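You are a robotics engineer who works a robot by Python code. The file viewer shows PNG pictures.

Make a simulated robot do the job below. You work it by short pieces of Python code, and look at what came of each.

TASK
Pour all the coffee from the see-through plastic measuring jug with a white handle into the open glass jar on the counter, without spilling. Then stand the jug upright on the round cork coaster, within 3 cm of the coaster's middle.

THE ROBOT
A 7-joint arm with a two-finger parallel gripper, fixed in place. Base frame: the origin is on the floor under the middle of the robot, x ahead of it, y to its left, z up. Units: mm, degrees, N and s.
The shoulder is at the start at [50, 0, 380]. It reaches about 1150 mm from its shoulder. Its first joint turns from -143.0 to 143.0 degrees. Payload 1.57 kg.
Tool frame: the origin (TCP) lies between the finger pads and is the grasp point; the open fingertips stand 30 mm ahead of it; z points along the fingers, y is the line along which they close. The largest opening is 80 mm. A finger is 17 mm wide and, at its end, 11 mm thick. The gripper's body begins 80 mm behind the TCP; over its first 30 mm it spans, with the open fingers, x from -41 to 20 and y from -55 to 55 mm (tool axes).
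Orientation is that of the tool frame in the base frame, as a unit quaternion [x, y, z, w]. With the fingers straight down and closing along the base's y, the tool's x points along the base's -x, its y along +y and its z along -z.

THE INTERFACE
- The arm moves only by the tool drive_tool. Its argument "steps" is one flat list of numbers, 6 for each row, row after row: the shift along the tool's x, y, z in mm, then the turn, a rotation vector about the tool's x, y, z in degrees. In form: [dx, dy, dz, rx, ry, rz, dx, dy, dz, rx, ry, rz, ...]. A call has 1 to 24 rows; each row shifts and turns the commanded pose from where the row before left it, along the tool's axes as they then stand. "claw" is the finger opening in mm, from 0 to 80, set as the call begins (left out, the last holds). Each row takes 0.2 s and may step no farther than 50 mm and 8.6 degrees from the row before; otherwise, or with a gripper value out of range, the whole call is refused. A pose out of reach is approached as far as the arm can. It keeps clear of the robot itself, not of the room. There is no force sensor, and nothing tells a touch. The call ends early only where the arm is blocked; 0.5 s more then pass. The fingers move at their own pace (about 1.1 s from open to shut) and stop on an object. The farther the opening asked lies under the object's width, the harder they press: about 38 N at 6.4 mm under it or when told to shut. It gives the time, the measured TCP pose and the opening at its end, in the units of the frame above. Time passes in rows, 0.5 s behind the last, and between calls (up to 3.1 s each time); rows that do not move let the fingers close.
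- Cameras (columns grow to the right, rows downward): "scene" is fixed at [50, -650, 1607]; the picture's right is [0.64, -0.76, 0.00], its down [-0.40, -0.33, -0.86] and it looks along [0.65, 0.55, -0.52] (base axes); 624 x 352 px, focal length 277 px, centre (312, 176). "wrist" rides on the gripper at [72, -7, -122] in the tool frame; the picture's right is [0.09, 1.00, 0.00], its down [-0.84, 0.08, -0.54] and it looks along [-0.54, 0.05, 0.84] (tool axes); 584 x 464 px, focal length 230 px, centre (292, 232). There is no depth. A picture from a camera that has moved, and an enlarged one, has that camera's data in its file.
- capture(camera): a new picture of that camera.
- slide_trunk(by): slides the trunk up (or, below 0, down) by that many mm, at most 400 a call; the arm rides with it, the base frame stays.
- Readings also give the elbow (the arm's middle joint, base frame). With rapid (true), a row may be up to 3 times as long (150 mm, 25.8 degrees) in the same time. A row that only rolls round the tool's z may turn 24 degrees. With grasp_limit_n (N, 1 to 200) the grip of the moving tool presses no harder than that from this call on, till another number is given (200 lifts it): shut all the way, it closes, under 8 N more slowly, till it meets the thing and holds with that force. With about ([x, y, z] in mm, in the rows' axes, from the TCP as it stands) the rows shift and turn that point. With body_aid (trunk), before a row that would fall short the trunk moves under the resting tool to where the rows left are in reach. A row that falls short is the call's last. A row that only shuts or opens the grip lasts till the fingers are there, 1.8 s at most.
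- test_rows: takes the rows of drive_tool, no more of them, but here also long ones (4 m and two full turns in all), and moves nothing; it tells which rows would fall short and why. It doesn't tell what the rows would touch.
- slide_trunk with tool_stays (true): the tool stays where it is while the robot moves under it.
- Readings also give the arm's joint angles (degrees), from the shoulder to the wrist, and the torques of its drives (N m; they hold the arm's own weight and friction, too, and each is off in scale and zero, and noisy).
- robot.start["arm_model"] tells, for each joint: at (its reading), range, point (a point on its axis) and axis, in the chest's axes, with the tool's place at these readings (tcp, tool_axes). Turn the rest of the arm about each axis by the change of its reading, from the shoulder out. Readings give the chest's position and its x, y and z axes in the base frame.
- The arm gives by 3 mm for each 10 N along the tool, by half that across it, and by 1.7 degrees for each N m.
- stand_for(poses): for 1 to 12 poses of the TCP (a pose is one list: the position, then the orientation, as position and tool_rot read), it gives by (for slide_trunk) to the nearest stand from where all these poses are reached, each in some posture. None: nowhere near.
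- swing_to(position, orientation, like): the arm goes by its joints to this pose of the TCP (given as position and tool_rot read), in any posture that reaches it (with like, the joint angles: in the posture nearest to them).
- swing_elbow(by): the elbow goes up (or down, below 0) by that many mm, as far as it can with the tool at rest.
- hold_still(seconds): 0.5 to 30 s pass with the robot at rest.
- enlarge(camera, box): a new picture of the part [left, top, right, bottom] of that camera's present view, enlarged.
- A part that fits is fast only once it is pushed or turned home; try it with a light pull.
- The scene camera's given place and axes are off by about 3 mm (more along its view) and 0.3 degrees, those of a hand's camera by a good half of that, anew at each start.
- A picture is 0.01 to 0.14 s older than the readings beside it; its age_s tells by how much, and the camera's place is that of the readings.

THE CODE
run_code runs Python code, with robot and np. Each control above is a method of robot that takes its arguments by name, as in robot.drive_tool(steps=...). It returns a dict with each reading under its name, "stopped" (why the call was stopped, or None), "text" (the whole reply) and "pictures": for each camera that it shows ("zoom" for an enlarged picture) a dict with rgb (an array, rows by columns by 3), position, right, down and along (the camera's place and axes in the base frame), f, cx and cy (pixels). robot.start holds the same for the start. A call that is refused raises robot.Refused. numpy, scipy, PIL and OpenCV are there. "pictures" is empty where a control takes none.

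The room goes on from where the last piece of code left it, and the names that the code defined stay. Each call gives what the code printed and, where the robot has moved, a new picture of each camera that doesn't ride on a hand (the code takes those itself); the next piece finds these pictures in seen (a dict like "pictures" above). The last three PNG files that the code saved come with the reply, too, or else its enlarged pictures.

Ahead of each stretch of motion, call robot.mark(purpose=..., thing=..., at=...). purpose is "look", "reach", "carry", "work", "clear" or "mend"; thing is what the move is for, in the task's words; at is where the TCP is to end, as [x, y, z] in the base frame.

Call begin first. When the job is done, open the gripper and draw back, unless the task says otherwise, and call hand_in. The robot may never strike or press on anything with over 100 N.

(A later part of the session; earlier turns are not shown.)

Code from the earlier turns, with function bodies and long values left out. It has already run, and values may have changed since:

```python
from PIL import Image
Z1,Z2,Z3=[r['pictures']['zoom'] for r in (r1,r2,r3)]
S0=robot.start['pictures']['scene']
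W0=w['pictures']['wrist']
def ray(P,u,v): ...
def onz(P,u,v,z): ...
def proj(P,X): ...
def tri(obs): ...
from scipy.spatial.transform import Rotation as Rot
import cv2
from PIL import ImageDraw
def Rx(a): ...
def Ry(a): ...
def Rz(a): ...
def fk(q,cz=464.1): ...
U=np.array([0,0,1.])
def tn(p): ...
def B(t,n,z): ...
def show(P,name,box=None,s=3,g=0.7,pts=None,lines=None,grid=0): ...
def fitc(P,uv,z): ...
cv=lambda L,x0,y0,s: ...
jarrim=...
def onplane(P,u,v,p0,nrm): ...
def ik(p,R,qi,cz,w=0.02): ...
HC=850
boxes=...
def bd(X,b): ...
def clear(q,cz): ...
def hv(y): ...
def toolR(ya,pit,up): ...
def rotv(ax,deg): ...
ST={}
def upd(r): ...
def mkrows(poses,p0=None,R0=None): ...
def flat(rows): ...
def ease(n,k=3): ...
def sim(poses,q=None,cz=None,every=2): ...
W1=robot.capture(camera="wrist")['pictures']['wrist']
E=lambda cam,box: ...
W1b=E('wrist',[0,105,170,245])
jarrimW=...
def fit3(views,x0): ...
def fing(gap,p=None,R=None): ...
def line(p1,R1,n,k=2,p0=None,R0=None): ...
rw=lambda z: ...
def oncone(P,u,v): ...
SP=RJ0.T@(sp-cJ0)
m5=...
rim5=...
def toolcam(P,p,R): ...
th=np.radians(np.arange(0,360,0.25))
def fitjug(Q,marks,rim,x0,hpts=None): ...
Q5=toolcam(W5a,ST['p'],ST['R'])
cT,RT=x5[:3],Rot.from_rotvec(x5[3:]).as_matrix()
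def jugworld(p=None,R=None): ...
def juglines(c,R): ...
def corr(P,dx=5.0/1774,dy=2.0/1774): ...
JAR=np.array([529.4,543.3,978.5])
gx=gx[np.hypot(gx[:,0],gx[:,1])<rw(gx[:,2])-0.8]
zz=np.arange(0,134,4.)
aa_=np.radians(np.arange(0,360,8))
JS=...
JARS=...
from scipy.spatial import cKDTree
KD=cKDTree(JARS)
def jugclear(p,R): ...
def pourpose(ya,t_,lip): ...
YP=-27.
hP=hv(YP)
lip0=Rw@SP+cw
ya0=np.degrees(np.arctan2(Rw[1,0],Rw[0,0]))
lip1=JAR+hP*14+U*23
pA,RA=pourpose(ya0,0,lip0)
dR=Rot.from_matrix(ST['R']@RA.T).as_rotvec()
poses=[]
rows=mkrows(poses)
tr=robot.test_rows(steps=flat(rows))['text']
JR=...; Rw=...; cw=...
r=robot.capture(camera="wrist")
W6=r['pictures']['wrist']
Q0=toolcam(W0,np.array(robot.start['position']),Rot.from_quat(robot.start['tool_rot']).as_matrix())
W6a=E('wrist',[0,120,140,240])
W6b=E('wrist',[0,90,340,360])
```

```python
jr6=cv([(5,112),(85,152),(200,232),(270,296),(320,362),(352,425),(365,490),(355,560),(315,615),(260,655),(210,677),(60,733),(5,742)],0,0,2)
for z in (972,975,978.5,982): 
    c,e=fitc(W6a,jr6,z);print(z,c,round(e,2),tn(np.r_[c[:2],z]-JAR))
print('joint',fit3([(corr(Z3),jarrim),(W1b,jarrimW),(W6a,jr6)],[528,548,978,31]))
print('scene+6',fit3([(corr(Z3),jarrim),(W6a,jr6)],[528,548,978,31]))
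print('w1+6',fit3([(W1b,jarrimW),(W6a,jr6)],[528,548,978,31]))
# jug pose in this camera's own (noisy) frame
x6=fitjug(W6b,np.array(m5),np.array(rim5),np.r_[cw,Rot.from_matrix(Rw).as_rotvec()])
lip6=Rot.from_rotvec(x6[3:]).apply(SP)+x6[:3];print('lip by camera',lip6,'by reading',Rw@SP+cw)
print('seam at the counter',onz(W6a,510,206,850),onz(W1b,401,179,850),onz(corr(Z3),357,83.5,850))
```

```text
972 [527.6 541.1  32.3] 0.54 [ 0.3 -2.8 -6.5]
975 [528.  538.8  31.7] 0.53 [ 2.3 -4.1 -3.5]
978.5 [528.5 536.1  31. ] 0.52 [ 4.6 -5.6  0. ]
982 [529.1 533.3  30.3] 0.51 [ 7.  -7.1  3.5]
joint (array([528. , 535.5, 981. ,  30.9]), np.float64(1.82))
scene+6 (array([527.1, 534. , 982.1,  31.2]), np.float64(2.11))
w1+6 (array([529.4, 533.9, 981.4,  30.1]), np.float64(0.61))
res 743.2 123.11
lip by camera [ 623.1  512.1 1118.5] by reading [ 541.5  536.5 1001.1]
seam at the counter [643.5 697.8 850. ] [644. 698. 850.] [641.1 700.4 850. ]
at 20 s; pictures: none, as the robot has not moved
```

```python
def camR(P): return np.c_[P['right'],P['down'],P['along']]
lipC=camR(Q5).T@(RT@SP+cT-Q5['position']);lipW=W6['position']+camR(W6)@lipC
cw,Rw=jugworld();print('lip cam',lipW,'reading',Rw@SP+cw)
JARn=np.array([528.7,536.3,980.]);JARS=JARS+(JARn-JAR);JAR=JARn;KD=cKDTree(JARS);JR=np.c_[31*np.cos(th),31*np.sin(th),0*th][::20]+JAR
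lipA=Rw@SP+cw;lipB=JAR+hP*10+U*15-0.5*(lipW-lipA)
d1=[1.2,2,2,1.6,1.0]+[0.55]*19
d2=list(np.linspace(0.6,1.0,24))
d3=list(np.linspace(1.1,2.2,12))+[1.6,1,0.4]+[0]*6
ths=45+np.cumsum(d1+d2+d3);print(ths[[4,23,47,-1]])
poses=[]
for i,t_ in enumerate(ths):
    s=min(1,(i+1)/6);s=s*s*(3-2*s)
    lip=lipA+(lipB-lipA)*s-hP*3*np.clip((t_-70)/25,0,1)
    poses.append(pourpose(YP,t_,lip))
print(min(jugclear(*x)[0] for x in poses));sim(poses,every=8)
rows=mkrows(poses)
tr=robot.test_rows(steps=flat(mkrows(poses[2::3])))['text'];print(tr)
PP=[]
if 'every row' in tr:
    robot.mark(purpose="work",thing="pour the coffee into the glass jar",at=[float(x) for x in poses[-1][0]])
    for k,(i0,i1) in enumerate(((0,24),(24,48),(48,len(rows)))):
        r=robot.drive_tool(steps=flat(rows[i0:i1]));upd(r)
        cw,Rw=jugworld();err=Rw@SP+cw-lipB;print('lip err',err,'tilt',np.degrees(np.arccos(Rw[2,2])))
        PP.append((E('wrist',[0,90,340,360]),E('scene',[160,125,240,205])))
        if r['stopped'] or np.linalg.norm(err)>9: break
    for k,(w_,s_) in enumerate(PP):
        im=Image.new('RGB',(584+624,464));im.paste(Image.fromarray(w_['rgb']),(0,0));im.paste(Image.fromarray(s_['rgb']),(584,0));im.point(lambda v:255*(v/255)**0.75).resize((1812,696),Image.BICUBIC).save('abc'[k]+'.png')
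```

```text
lip cam [540.1 536.2 999.2] reading [ 541.5  536.5 1001.1]
[ 52.8  63.3  82.5 105.3]
13.7
0 [ 106.1  806.2 1078.6] [-23.7  10.5  -2.1   8.7  50.5  14.2  94.3] 0.0 [162, 249, 237, 203, 109]
8 [  94.4  796.6 1092.6] [-24.1   9.7  -2.7   9.3  49.9  13.5  87.2] 0.0 [175, 257, 253, 182, 118]
16 [  87.1  794.  1101.2] [-24.1   9.5  -3.1   9.2  48.9  13.2  84.7] 0.0 [179, 259, 262, 171, 121]
24 [  79.1  791.2 1109.2] [-24.2   9.3  -3.6   9.2  48.2  13.   82.1] 0.0 [184, 261, 272, 160, 123]
32 [  68.6  787.5 1118.1] [-24.5   9.   -4.1   9.3  47.4  12.6  78.5] 0.0 [189, 264, 285, 146, 127]
40 [  54.3  782.5 1127.3] [-25.    8.5  -4.8   9.5  46.8  11.9  73.8] 0.0 [195, 267, 301, 128, 132]
48 [  36.1  776.1 1136. ] [-25.9   7.9  -5.5  10.1  46.6  11.1  67.6] 0.0 [202, 271, 321, 108, 138]
56 [   5.2  765.2 1144.6] [-28.3   6.8  -6.3  11.3  47.    9.4  56.1] 0.0 [210, 278, 353, 77, 149]
64 [ -17.8  757.1 1146.5] [-31.2   6.1  -6.5  12.5  47.9   7.9  45.8] 0.0 [213, 282, 375, 56, 157]
68 [ -17.8  757.1 1146.5] [-31.2   6.1  -6.5  12.5  47.9   7.9  45.8] 0.0 [213, 282, 375, 56, 157]
rows 69 max step 5.8 2.2
rows 23 max step 16.6 6.3
every row is in reach
t 25.4 stopped None p [ 630.7  489.1 1107.6] tn [  80.8  794.  1107.6] gap 3.6 q [-23.4   9.2  -3.9   9.2  49.3  13.   82.4] cz 572.0 tau [0.29, -14.16, 4.6, -12.74, 0.78, -2.92, 0.05]
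lip err [ 2.1  1.7 -0.4] tilt 63.13919370653748
t 30.6 stopped None p [ 589.3  508.8 1133.5] tn [  37.9  777.6 1133.5] gap 3.6 q [-24.2   7.9  -6.   10.   48.3  11.4  68.4] cz 572.0 tau [0.11, -11.55, 4.72, -8.33, 0.48, -1.95, -0.02]
lip err [-2.   1.1 -1.4] tilt 82.37609300058682
t 34.9 stopped None p [ 537.4  536.7 1146.7] tn [ -18.1  759.3 1146.7] gap 3.3 q [-30.    6.   -7.   12.4  49.2   8.1  45.8] cz 573.1 tau [-0.45, -10.23, 4.71, -8.28, 0.39, -1.47, -0.04]
lip err [-1.6  2.9  0.2] tilt 105.17023991861937
at 35 s; pictures: scene, a.png, b.png, c.png
```

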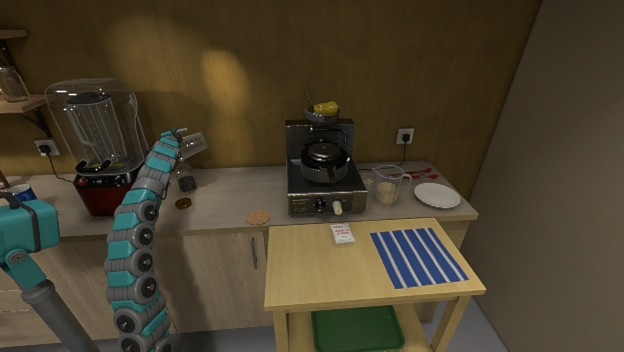

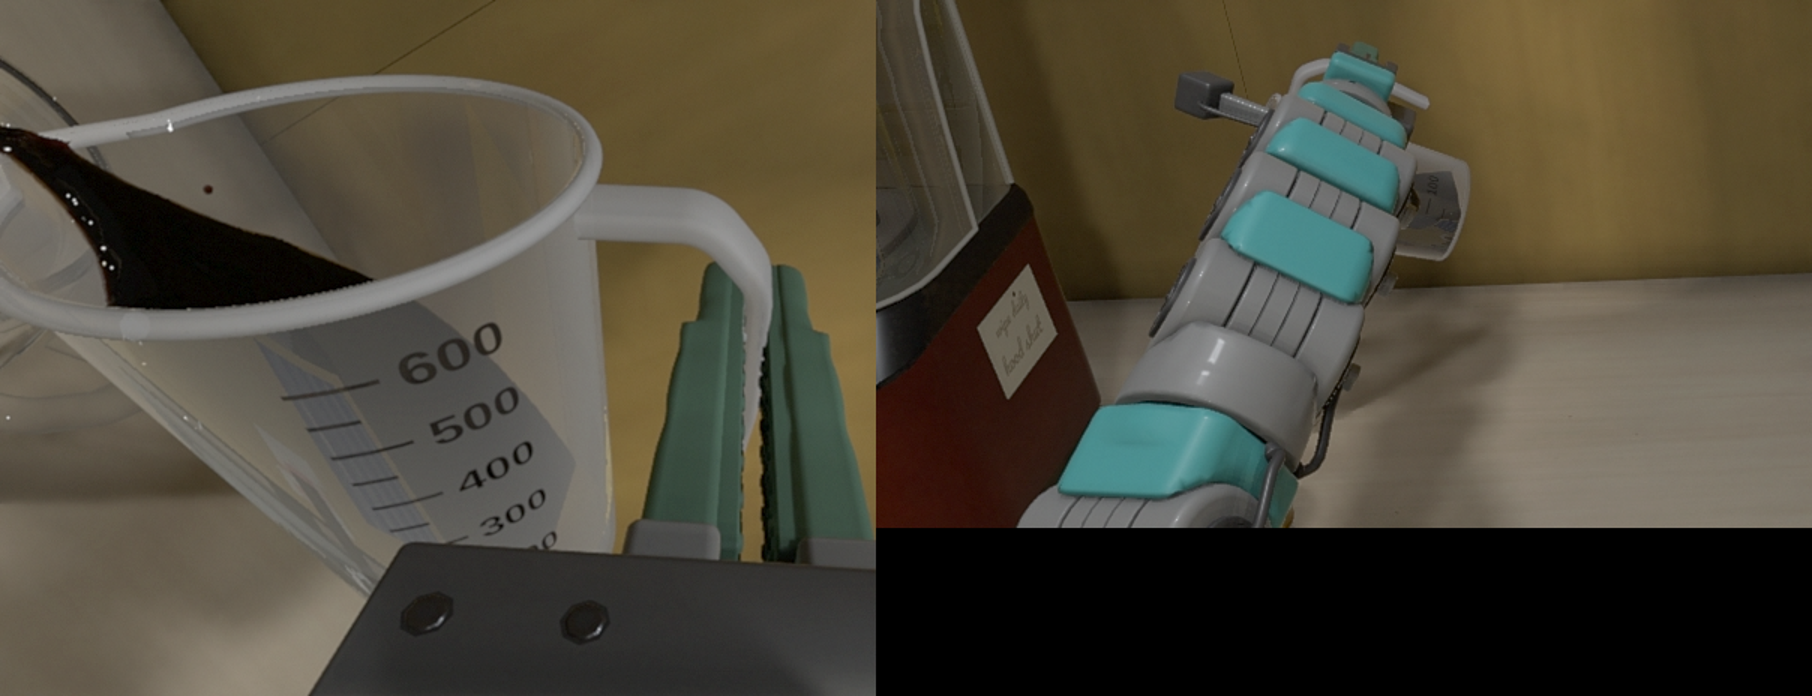

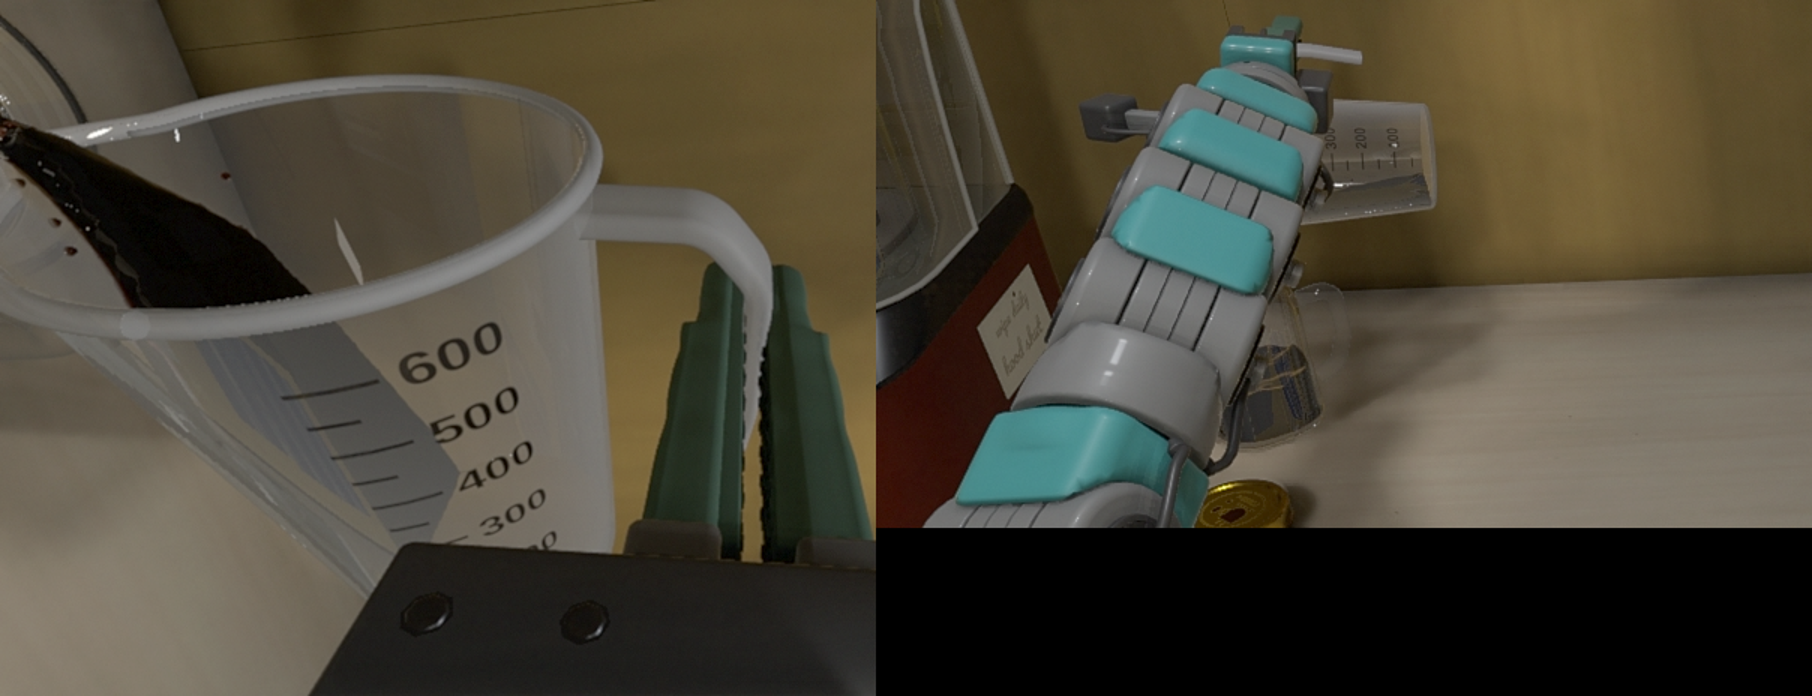

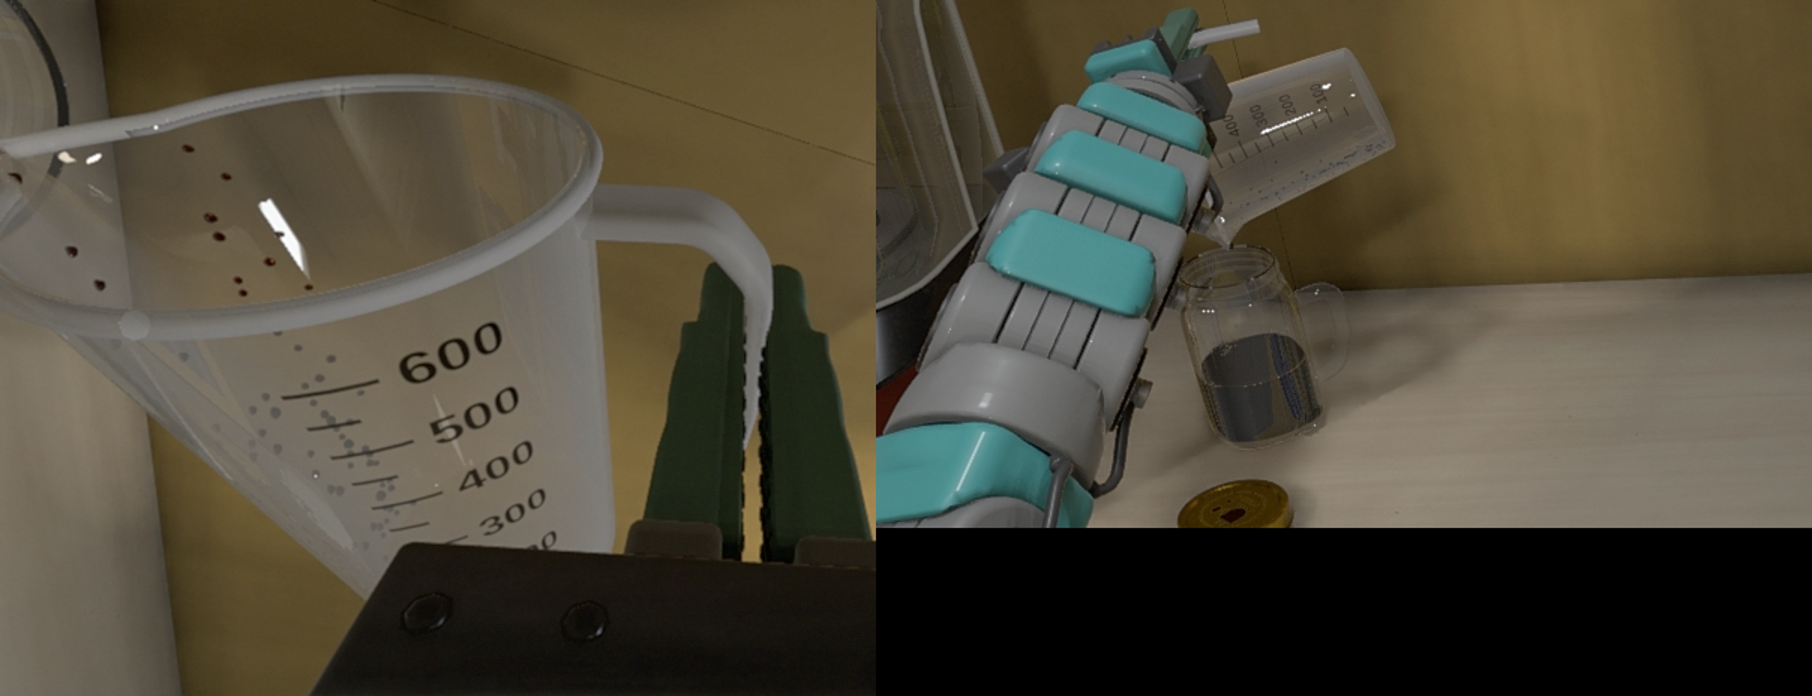

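```python
W7=E('wrist',[0,90,340,360]);Z9=E('scene',[165,125,225,205]);Z10=E('scene',[235,200,295,235])
show(W7,'a.png',s=1.5);show(Z9,'b.png',box=[150,0,480,352],s=3);show(Z10,'c.png',s=2,grid=50)
```

```text
at 35 s; pictures: a.png, b.png, c.png
```

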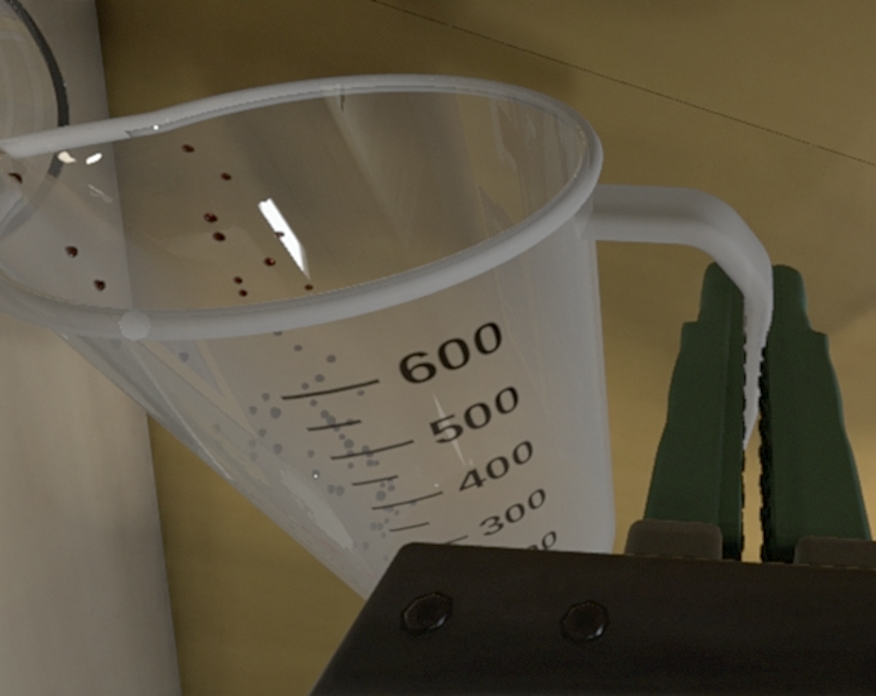

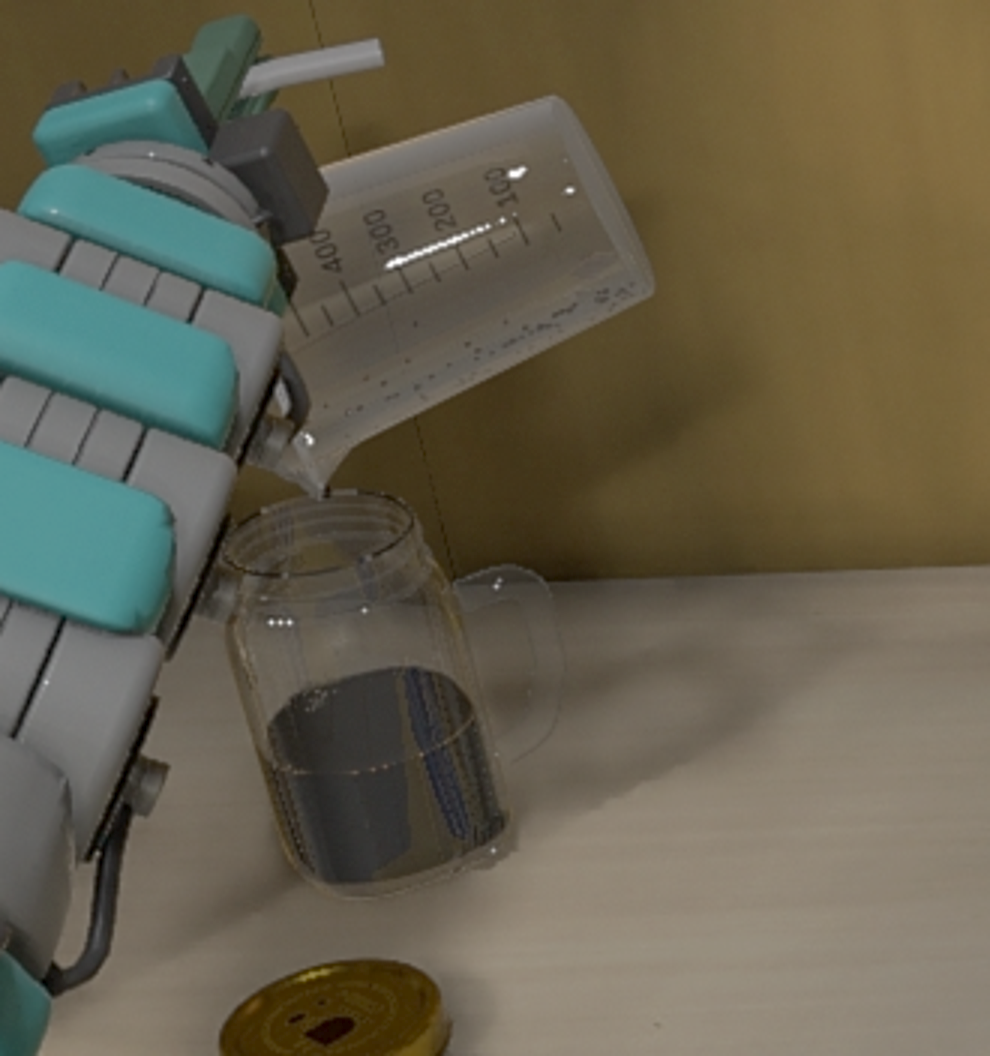

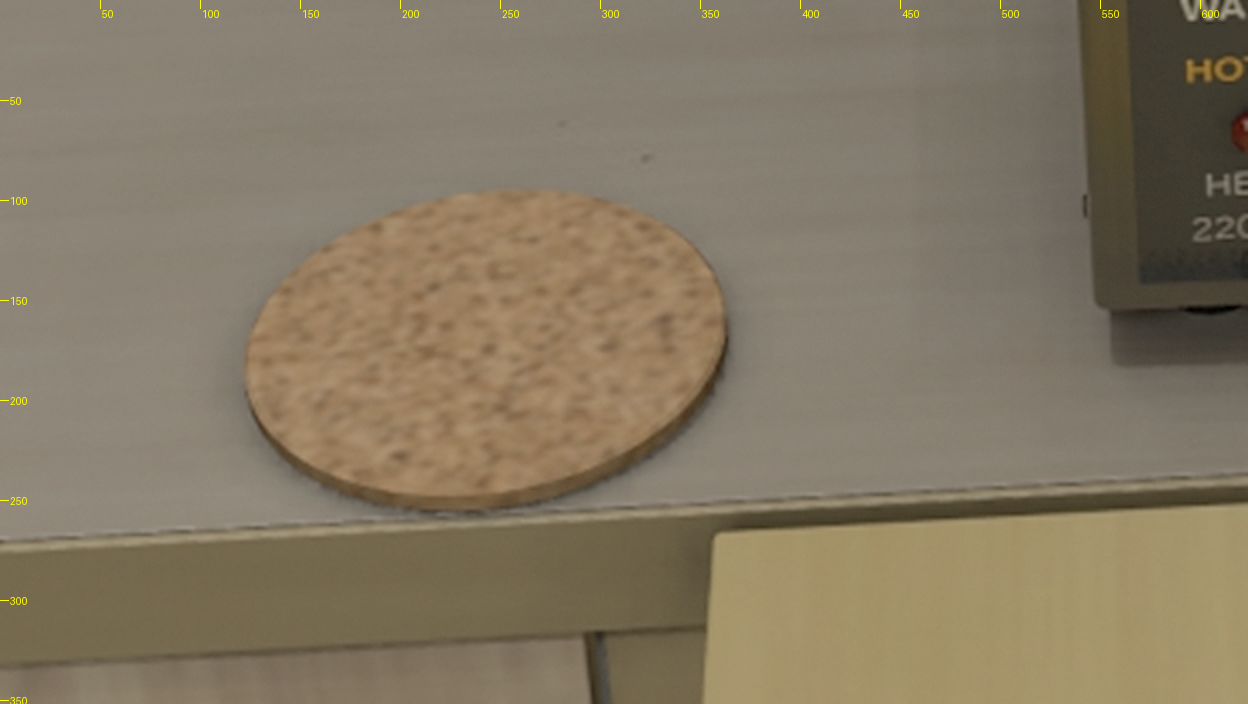

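```python
co=cv([(246,368),(262,315),(310,260),(400,210),(520,189),(620,202),(690,243),(724,310),(712,375),(650,440),(560,481),(450,496),(350,479),(275,432)],0,0,2)
cc,e=fitc(corr(Z10),co,854);print('coaster',cc,e,tn(np.r_[cc[:2],854]), fitc(Z10,co,854))
CO=np.r_[cc[:2],854.]
X,e=tri([(corr(Z10),1097/2,306/2),(W1,544,438)]);print('waffle corner',tn(X),e)
print('trolley corner at 850',tn(onz(corr(Z10),357,267,850)))
def placepose(ya,c):
    h=hv(ya);Rj=np.c_[h,np.cross(U,h),U];R=Rj@RTe.T
    return c-R@cTe,R
# empty jug: pose in hand from the last picture
m7=[(x,y) for x,y in m5]
im=Image.fromarray(W7['rgb']).resize((1168,928),Image.BICUBIC).point(lambda v:255*(v/255)**0.7);d=ImageDraw.Draw(im)
for u,v in np.array(m5+rim5)*2: d.ellipse([u-2,v-2,u+2,v+2],fill='red')
im.save('a.png')
RTe,cTe=RT,cT
for ya in (-60,-70,-80):
    p,R=placepose(ya,CO);q,e=ik(p,R,np.array([-10,-3,10,28,10,0,150.]),572);print(ya,p,tn(p),q,round(e,1),clear(q,572))
    p2=p-R[:,2]*75+U*10;q,e=ik(p2,R,q,572);print('   back',q,round(e,1),clear(q,572))
```

```text
coaster [603.  107.9  49.8] 0.8201584223566627 [337.7 511.1 854. ] (array([602.2, 112. ,  49.9]), np.float64(0.8822335608389338))
waffle corner [466.3 502.6 864.4] [array([ 1.9, -2.6]), array([-1. ,  1.4])]
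trolley corner at 850 [388.3 451.1 850. ]
-60 [645.1  38.3 948.3] [417.1 493.6 948.3] [-10.6  -1.8  26.   24.3   3.4   6.2 127. ] 0.0 {'counter': 77, 'trolley': 61, 'waffle': 16, 'blender': 496, 'wall': 421}
   back [ -1.4  -4.2  26.5  25.5   2.7   8.5 128.3] 0.0 {'counter': 106, 'trolley': 84, 'waffle': 60, 'blender': 504, 'wall': 494}
-70 [632.4  32.1 948.3] [412.9 480.1 948.3] [ -5.8  -2.8  20.5  27.3   2.3   1.6 139.7] 0.0 {'counter': 79, 'trolley': 61, 'waffle': 17, 'blender': 480, 'wall': 436}
   back [  2.6  -5.8  21.3  28.7   2.2   3.8 140.1] 0.0 {'counter': 107, 'trolley': 84, 'waffle': 77, 'blender': 476, 'wall': 504}
-80 [618.8  28.1 948.3] [406.4 467.5 948.3] [ -3.5  -3.8  11.8  29.3   9.9  -1.7 150.1] 0.0 {'counter': 79, 'trolley': 61, 'waffle': 23, 'blender': 461, 'wall': 450}
   back [  2.1  -7.4  12.   30.8  10.2   0.4 150.5] 0.0 {'counter': 109, 'trolley': 88, 'waffle': 93, 'blender': 447, 'wall': 513}
at 35 s; pictures: a.png
```

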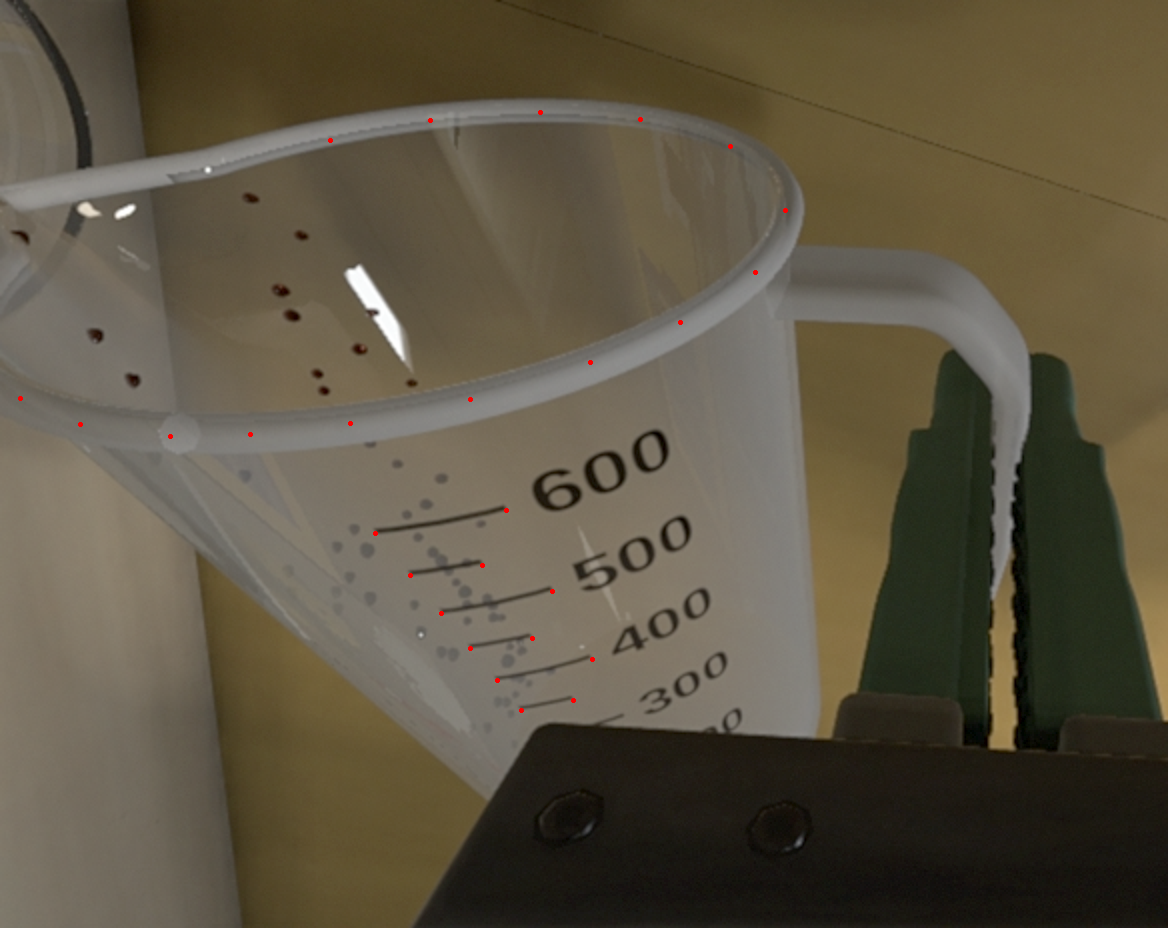

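```python
boxes['waffle']=([460,498,HC],[800,950,HC+250]);boxes['trolley']=([385,60,0],[1100,452,HC+5])
YC=-75.
cw,Rw=jugworld();lip0=Rw@SP+cw
pH,RH=placepose(YC,np.r_[CO[:2],851+28]);lip1=pH+RH@(RT@SP+cT)
pA,RA=pourpose(YP,105.2,lip0);dR=Rot.from_matrix(ST['R']@RA.T).as_rotvec()
sm=lambda x:(lambda y:y*y*(3-2*y))(np.clip(x,0,1))
poses=[]
for i in range(24):
    s=(i+1)/24;u=sm((s-0.12)/0.88)
    lip=lip0+(lip1-lip0)*u+U*(40*np.sin(np.pi*s**1.1)**1.5 if s<1 else 0)
    p,R=pourpose(YP+(YC-YP)*sm((s-0.2)/0.8),105.2*(1-sm(s/0.85)),lip)
    R=Rot.from_rotvec(dR*(1-s)).as_matrix()@R;poses.append((lip-R@(RT@SP+cT),R))
print([tuple(map(float,jugclear(*x))) for x in poses]);sim(poses,every=2);rows=mkrows(poses)
try: tr=robot.test_rows(steps=flat(rows))['text']
except Exception as e: tr=str(e)
print(tr)
```

```text
[(28.0, 145.4), (29.5, 147.9), (31.7, 151.2), (33.8, 155.3), (34.4, 160.1), (35.5, 165.2), (40.6, 166.9), (51.5, 155.1), (67.1, 142.4), (86.2, 129.6), (107.7, 116.9), (130.7, 104.8), (154.6, 93.7), (178.9, 83.7), (203.1, 74.8), (226.5, 67.1), (247.8, 60.2), (267.7, 54.1), (285.8, 48.5), (301.5, 43.4), (314.5, 38.8), (324.0, 34.6), (329.9, 31.1), (331.8, 29.0)]
0 [ -16.2  759.9 1147.9] [-29.5   6.3  -7.2  12.1  48.7   8.3  47.4] 0.0 [213, 287, 383, 58, 154]
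2 [  -2.8  764.6 1152.9] [-27.1   6.9  -7.2  10.7  46.5   9.6  55.8] 0.0 [212, 284, 371, 70, 150]
4 [  29.2  766.8 1157. ] [-24.7   7.8  -6.2   9.3  44.8  11.6  66. ] 0.0 [211, 278, 340, 100, 148]
6 [  80.5  759.7 1154.7] [-22.1   8.   -4.5   8.7  44.6  13.3  76.6] 0.0 [216, 271, 298, 150, 155]
8 [ 143.4  739.6 1141.9] [-19.    7.2  -2.8  10.   45.8  14.   86.3] 0.0 [229, 267, 250, 212, 175]
10 [ 208.6  705.2 1118.2] [-15.9   5.6  -1.   12.8  48.   13.5  94. ] 0.0 [214, 269, 187, 279, 209]
12 [ 267.2  659.7 1086.3] [-12.7   3.5   1.   16.4  50.8  12.2  99.8] 0.0 [190, 238, 127, 343, 255]
14 [ 314.5  609.7 1051.7] [ -9.4   1.5   3.2  20.   54.1  10.3 103.4] 0.0 [163, 185, 87, 388, 305]
16 [ 350.1  562.4 1019.9] [ -6.5  -0.3   5.5  23.   57.7   8.1 104.4] 0.0 [137, 140, 67, 416, 353]
18 [376.8 522.6 995.8] [ -4.2  -1.6   8.   25.3  60.6   5.8 102.9] 0.0 [117, 110, 64, 440, 393]
20 [397.1 492.6 983.2] [ -2.4  -2.5   9.8  26.6  61.5   4.  100.5] 0.0 [108, 96, 42, 459, 424]
22 [408.4 475.9 975.4] [-1.8 -3.  11.2 27.3 61.4  2.7 98.3] 0.0 [104, 89, 30, 470, 441]
23 [409.9 473.6 973.3] [-1.8 -3.  11.6 27.4 61.3  2.4 97.6] 0.0 [102, 86, 29, 472, 443]
rows 24 max step 40.5 8.3
every row is in reach
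at 35 s; pictures: scene
```

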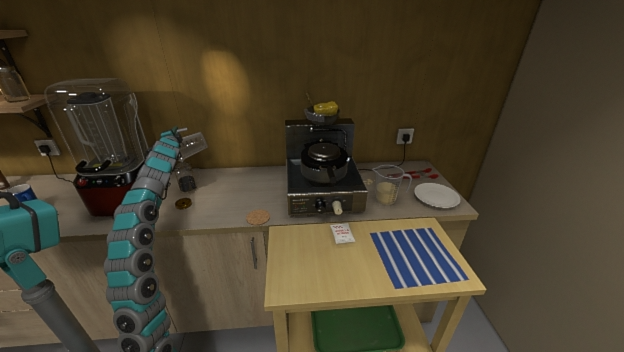

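```python
pF,RF=placepose(YC,np.r_[CO[:2],851])
robot.mark(purpose="carry",thing="measuring jug, to the cork coaster",at=[float(x) for x in pF])
upd(robot.drive_tool(steps=flat(rows)))
cw,Rw=jugworld();print('jug base',cw,'axis',Rw[:,2]*57.3,ST['p']-pH)
CR=np.c_[49.8*np.cos(th),49.8*np.sin(th),0*th][::20]+CO
W8=robot.capture(camera="wrist")['pictures']['wrist'];Z11=E('scene',[220,165,310,240])
show(W8,'a.png',s=2,lines=juglines(cw,Rw)+[CR]);show(corr(Z11),'b.png',s=2,lines=juglines(cw,Rw)+[CR])
```

```text
t 40.9 stopped None p [625.   28.9 973. ] tn [410.1 472.5 973. ] gap 3.3 q [ -2.5  -3.2  12.6  27.3  49.5   2.  107.3] cz 573.0 tau [-0.67, -6.71, -2.78, -7.93, 0.18, -0.32, 0.03]
jug base [602.4 106.2 878. ] axis [-0.1  0.5 57.3] [-0.7 -0.9 -0.3]
at 41 s; pictures: scene, a.png, b.png
```

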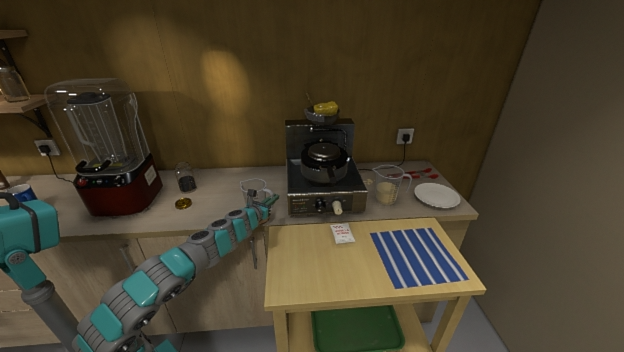

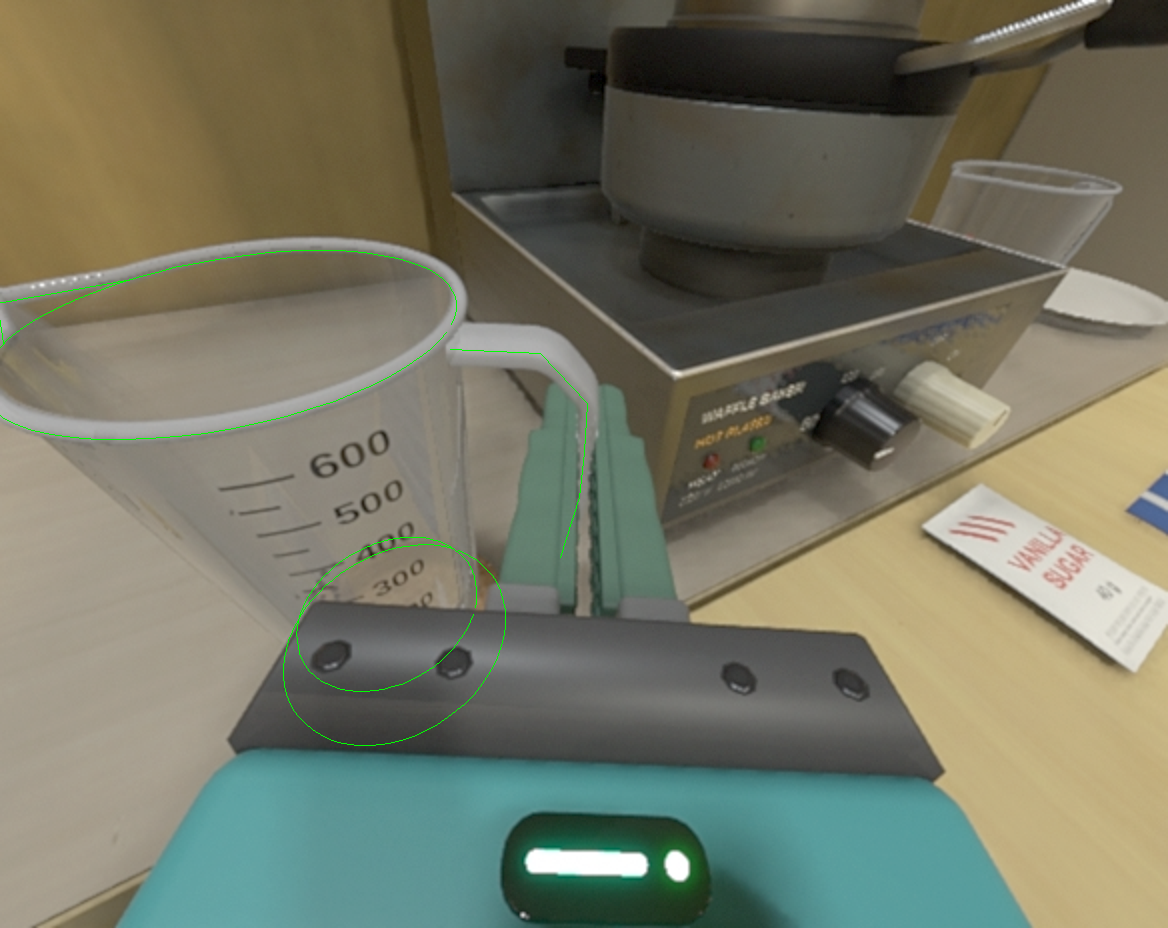

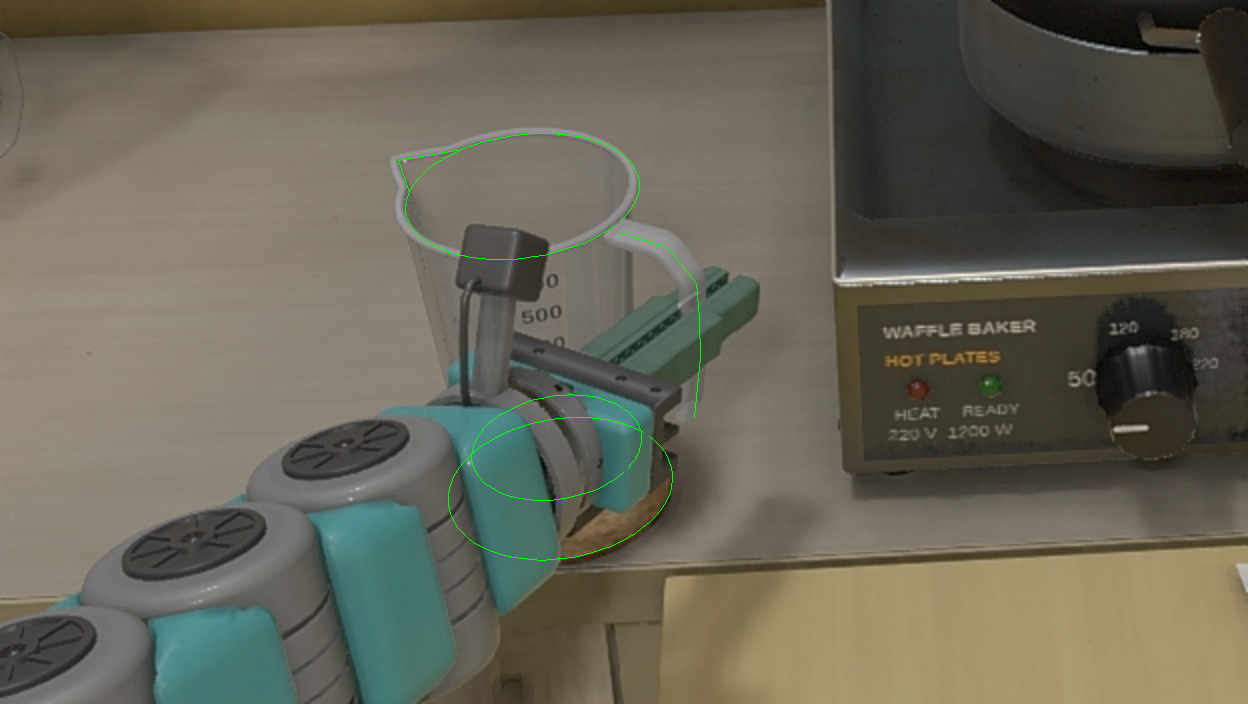

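```python
tgt=np.r_[pF[:2],945.0]
w_=np.cumsum([3,6,7,5.5,3.5,2,1]);w_/=w_[-1]
poses=[(ST['p']+(tgt-ST['p'])*s,ST['R']) for s in w_]
rows=mkrows(poses);W8a=E('wrist',[0,90,340,360])
upd(robot.drive_tool(steps=flat(rows)))
cw,Rw=jugworld();print('jug base',cw,'axis',Rw[:,2]*57.3)
W9a=E('wrist',[0,90,340,360]);Z12=E('scene',[230,175,300,235])
im=Image.fromarray(W9a['rgb']).resize((1168,928),Image.BICUBIC);d=ImageDraw.Draw(im)
for u,v in np.array(m5+rim5)*2: d.ellipse([u-2,v-2,u+2,v+2],fill='red')
im.save('a.png');show(Z12,'b.png',s=2)
g1=cv2.cvtColor(W8a['rgb'],cv2.COLOR_RGB2GRAY)[200:320,250:360].astype(np.float32);g2=cv2.cvtColor(W9a['rgb'],cv2.COLOR_RGB2GRAY)[200:320,250:360].astype(np.float32)
print('shift of the print',cv2.phaseCorrelate(g1,g2))
```

```text
rows 7 max step 7.0 0.0
t 42.9 stopped None p [624.4  29.2 947.2] tn [409.5 472.3 947.2] gap 3.3 q [ -4.5  -3.4  17.3  28.5  46.1  -0.5 103. ] cz 573.1 tau [-0.48, -2.23, -3.77, 3.22, -0.16, 1.1, -0.17]
jug base [601.8 107.5 853. ] axis [-0.  -0.1 57.3]
shift of the print ((-0.03518533753125297, -0.29032083334157477), 0.9272056688202752)
at 43 s; pictures: scene, a.png, b.png
```

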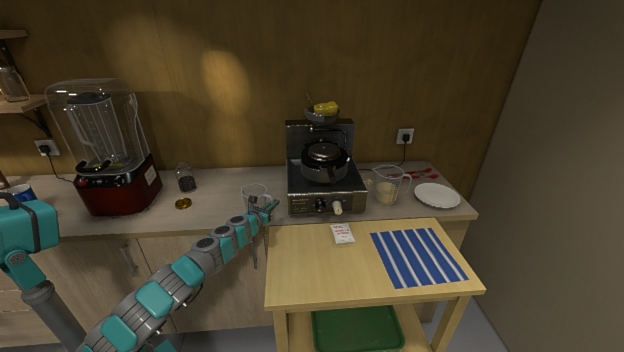

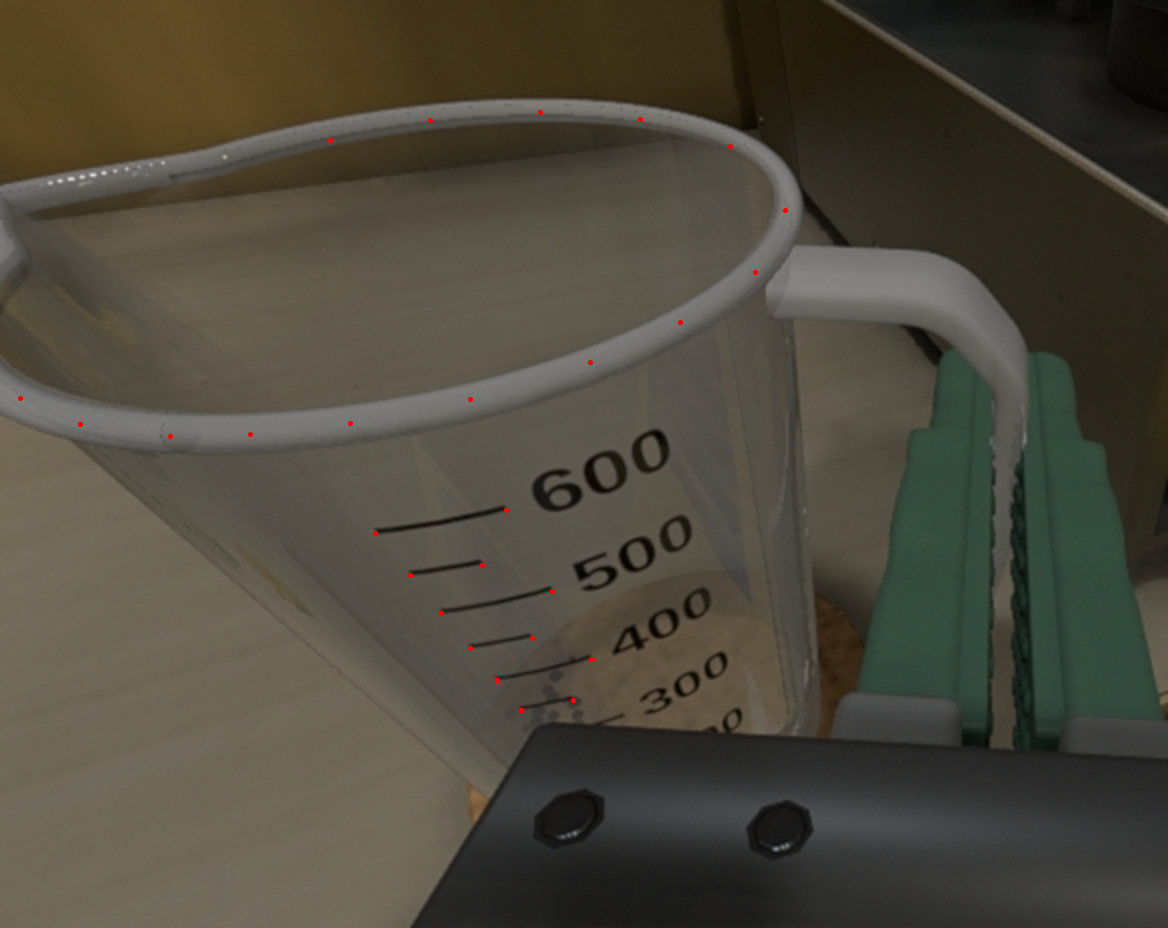

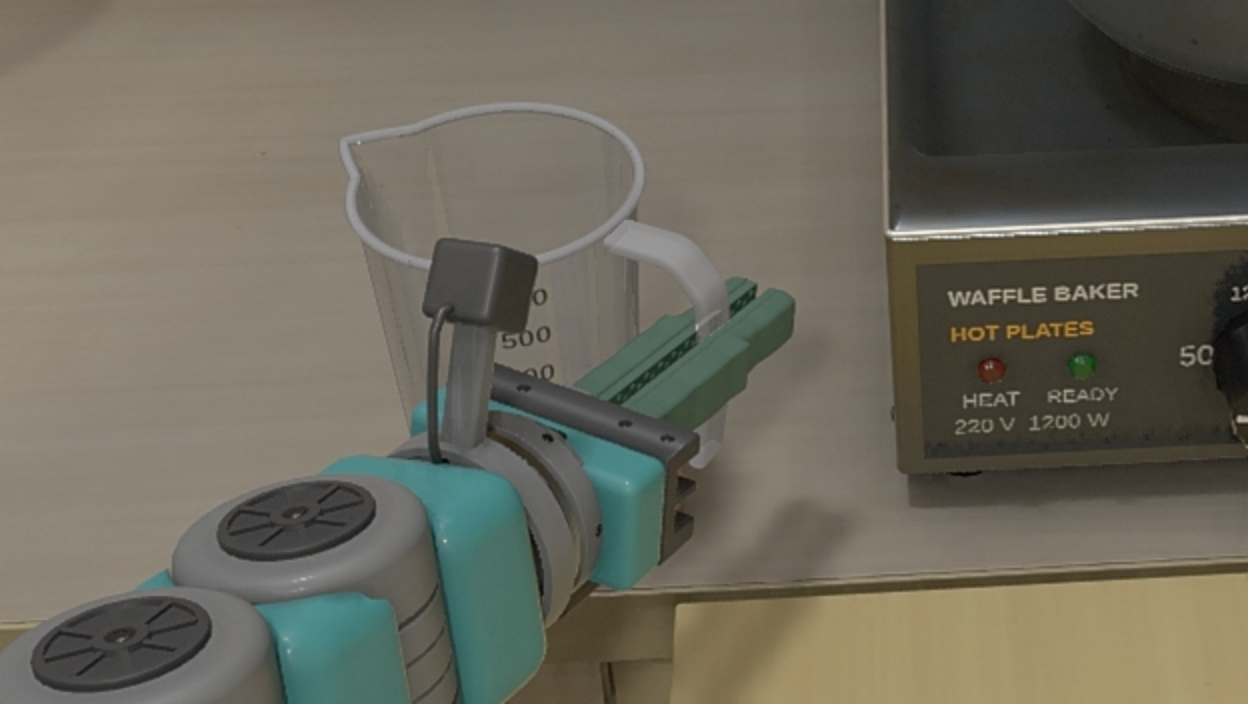

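```python
P0=ST['p'].copy();R0=ST['R'].copy();zt=R0[:,2]
P1=P0-zt*90;P2=P0-zt*150+U*25
posesA=[(P0+(P1-P0)*s,R0) for s in np.cumsum([4,9,14,19,22,22])/90]
posesB=[(P1+(P2-P1)*s,R0) for s in np.cumsum([20,18,14,9,4])/65]
sim(posesA+posesB,every=3);rows=mkrows(posesA+posesB)
tr=robot.test_rows(steps=flat(rows))['text'];print(tr)
if 'every row' in tr:
    robot.mark(purpose="clear",thing="measuring jug on the cork coaster",at=[float(x) for x in P2])
    r=robot.drive_tool(steps=[0]*6,claw=26);upd(r)
    if r['finger_gap']>22:
        upd(robot.drive_tool(steps=flat(rows[:6])))
        upd(robot.drive_tool(steps=flat(rows[6:]),claw=80))
    W10=robot.capture(camera="wrist")['pictures']['wrist'];Z13=E('scene',[230,175,300,235]);Z14=E('scene',[150,140,300,235])
    show(W10,'a.png',s=2,grid=50,g=0.9);show(Z13,'b.png',s=2,grid=50);show(Z14,'c.png',s=2.5)
```

```text
0 [407.7 468.8 947.9] [ -4.1  -3.6  17.4  28.7  46.1  -0.5 103. ] 0.0 [80, 61, 32, 471, 448]
3 [388.9 431.9 954.8] [  1.5  -5.4  16.7  30.   46.8   0.7 103.9] 0.0 [89, 68, 65, 464, 485]
6 [360.9 377.  972.8] [ 11.1  -7.9  14.8  31.   47.    4.  107.8] 0.0 [120, 91, 123, 461, 540]
9 [344.  343.7 994.9] [ 17.3  -9.2  13.1  30.7  45.7   7.1 112.5] 0.0 [155, 117, 160, 462, 573]
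10 [342.3 340.5 997. ] [ 17.9  -9.4  13.   30.6  45.5   7.4 113. ] 0.0 [158, 119, 163, 462, 576]
rows 11 max step 22.0 0.0
every row is in reach
t 44.0 stopped None p [625.8  29.8 945.4] tn [410.  473.7 945.4] gap 26.6 q [ -4.6  -3.4  17.5  28.6  46.   -0.6 102.8] cz 573.0 tau [0.15, -5.69, -3.27, -5.73, 0.0, -0.28, 0.02]
t 46.3 stopped None p [540.6   5.4 960. ] tn [368.9 395.2 960. ] gap 26.6 q [  8.1  -7.2  16.   31.1  48.3   2.4 104.1] cz 573.0 tau [-0.48, -4.17, -1.34, -6.25, 0.22, -0.15, -0.01]
t 47.8 stopped None p [481.8 -12.1 994.7] tn [341.  340.6 994.7] gap 80.0 q [ 18.9  -9.4  12.5  30.8  50.1   7.7 108.9] cz 572.4 tau [0.02, -2.63, -0.8, -6.99, 0.51, -0.43, -0.03]
at 48 s; pictures: scene, a.png, b.png, c.png
```

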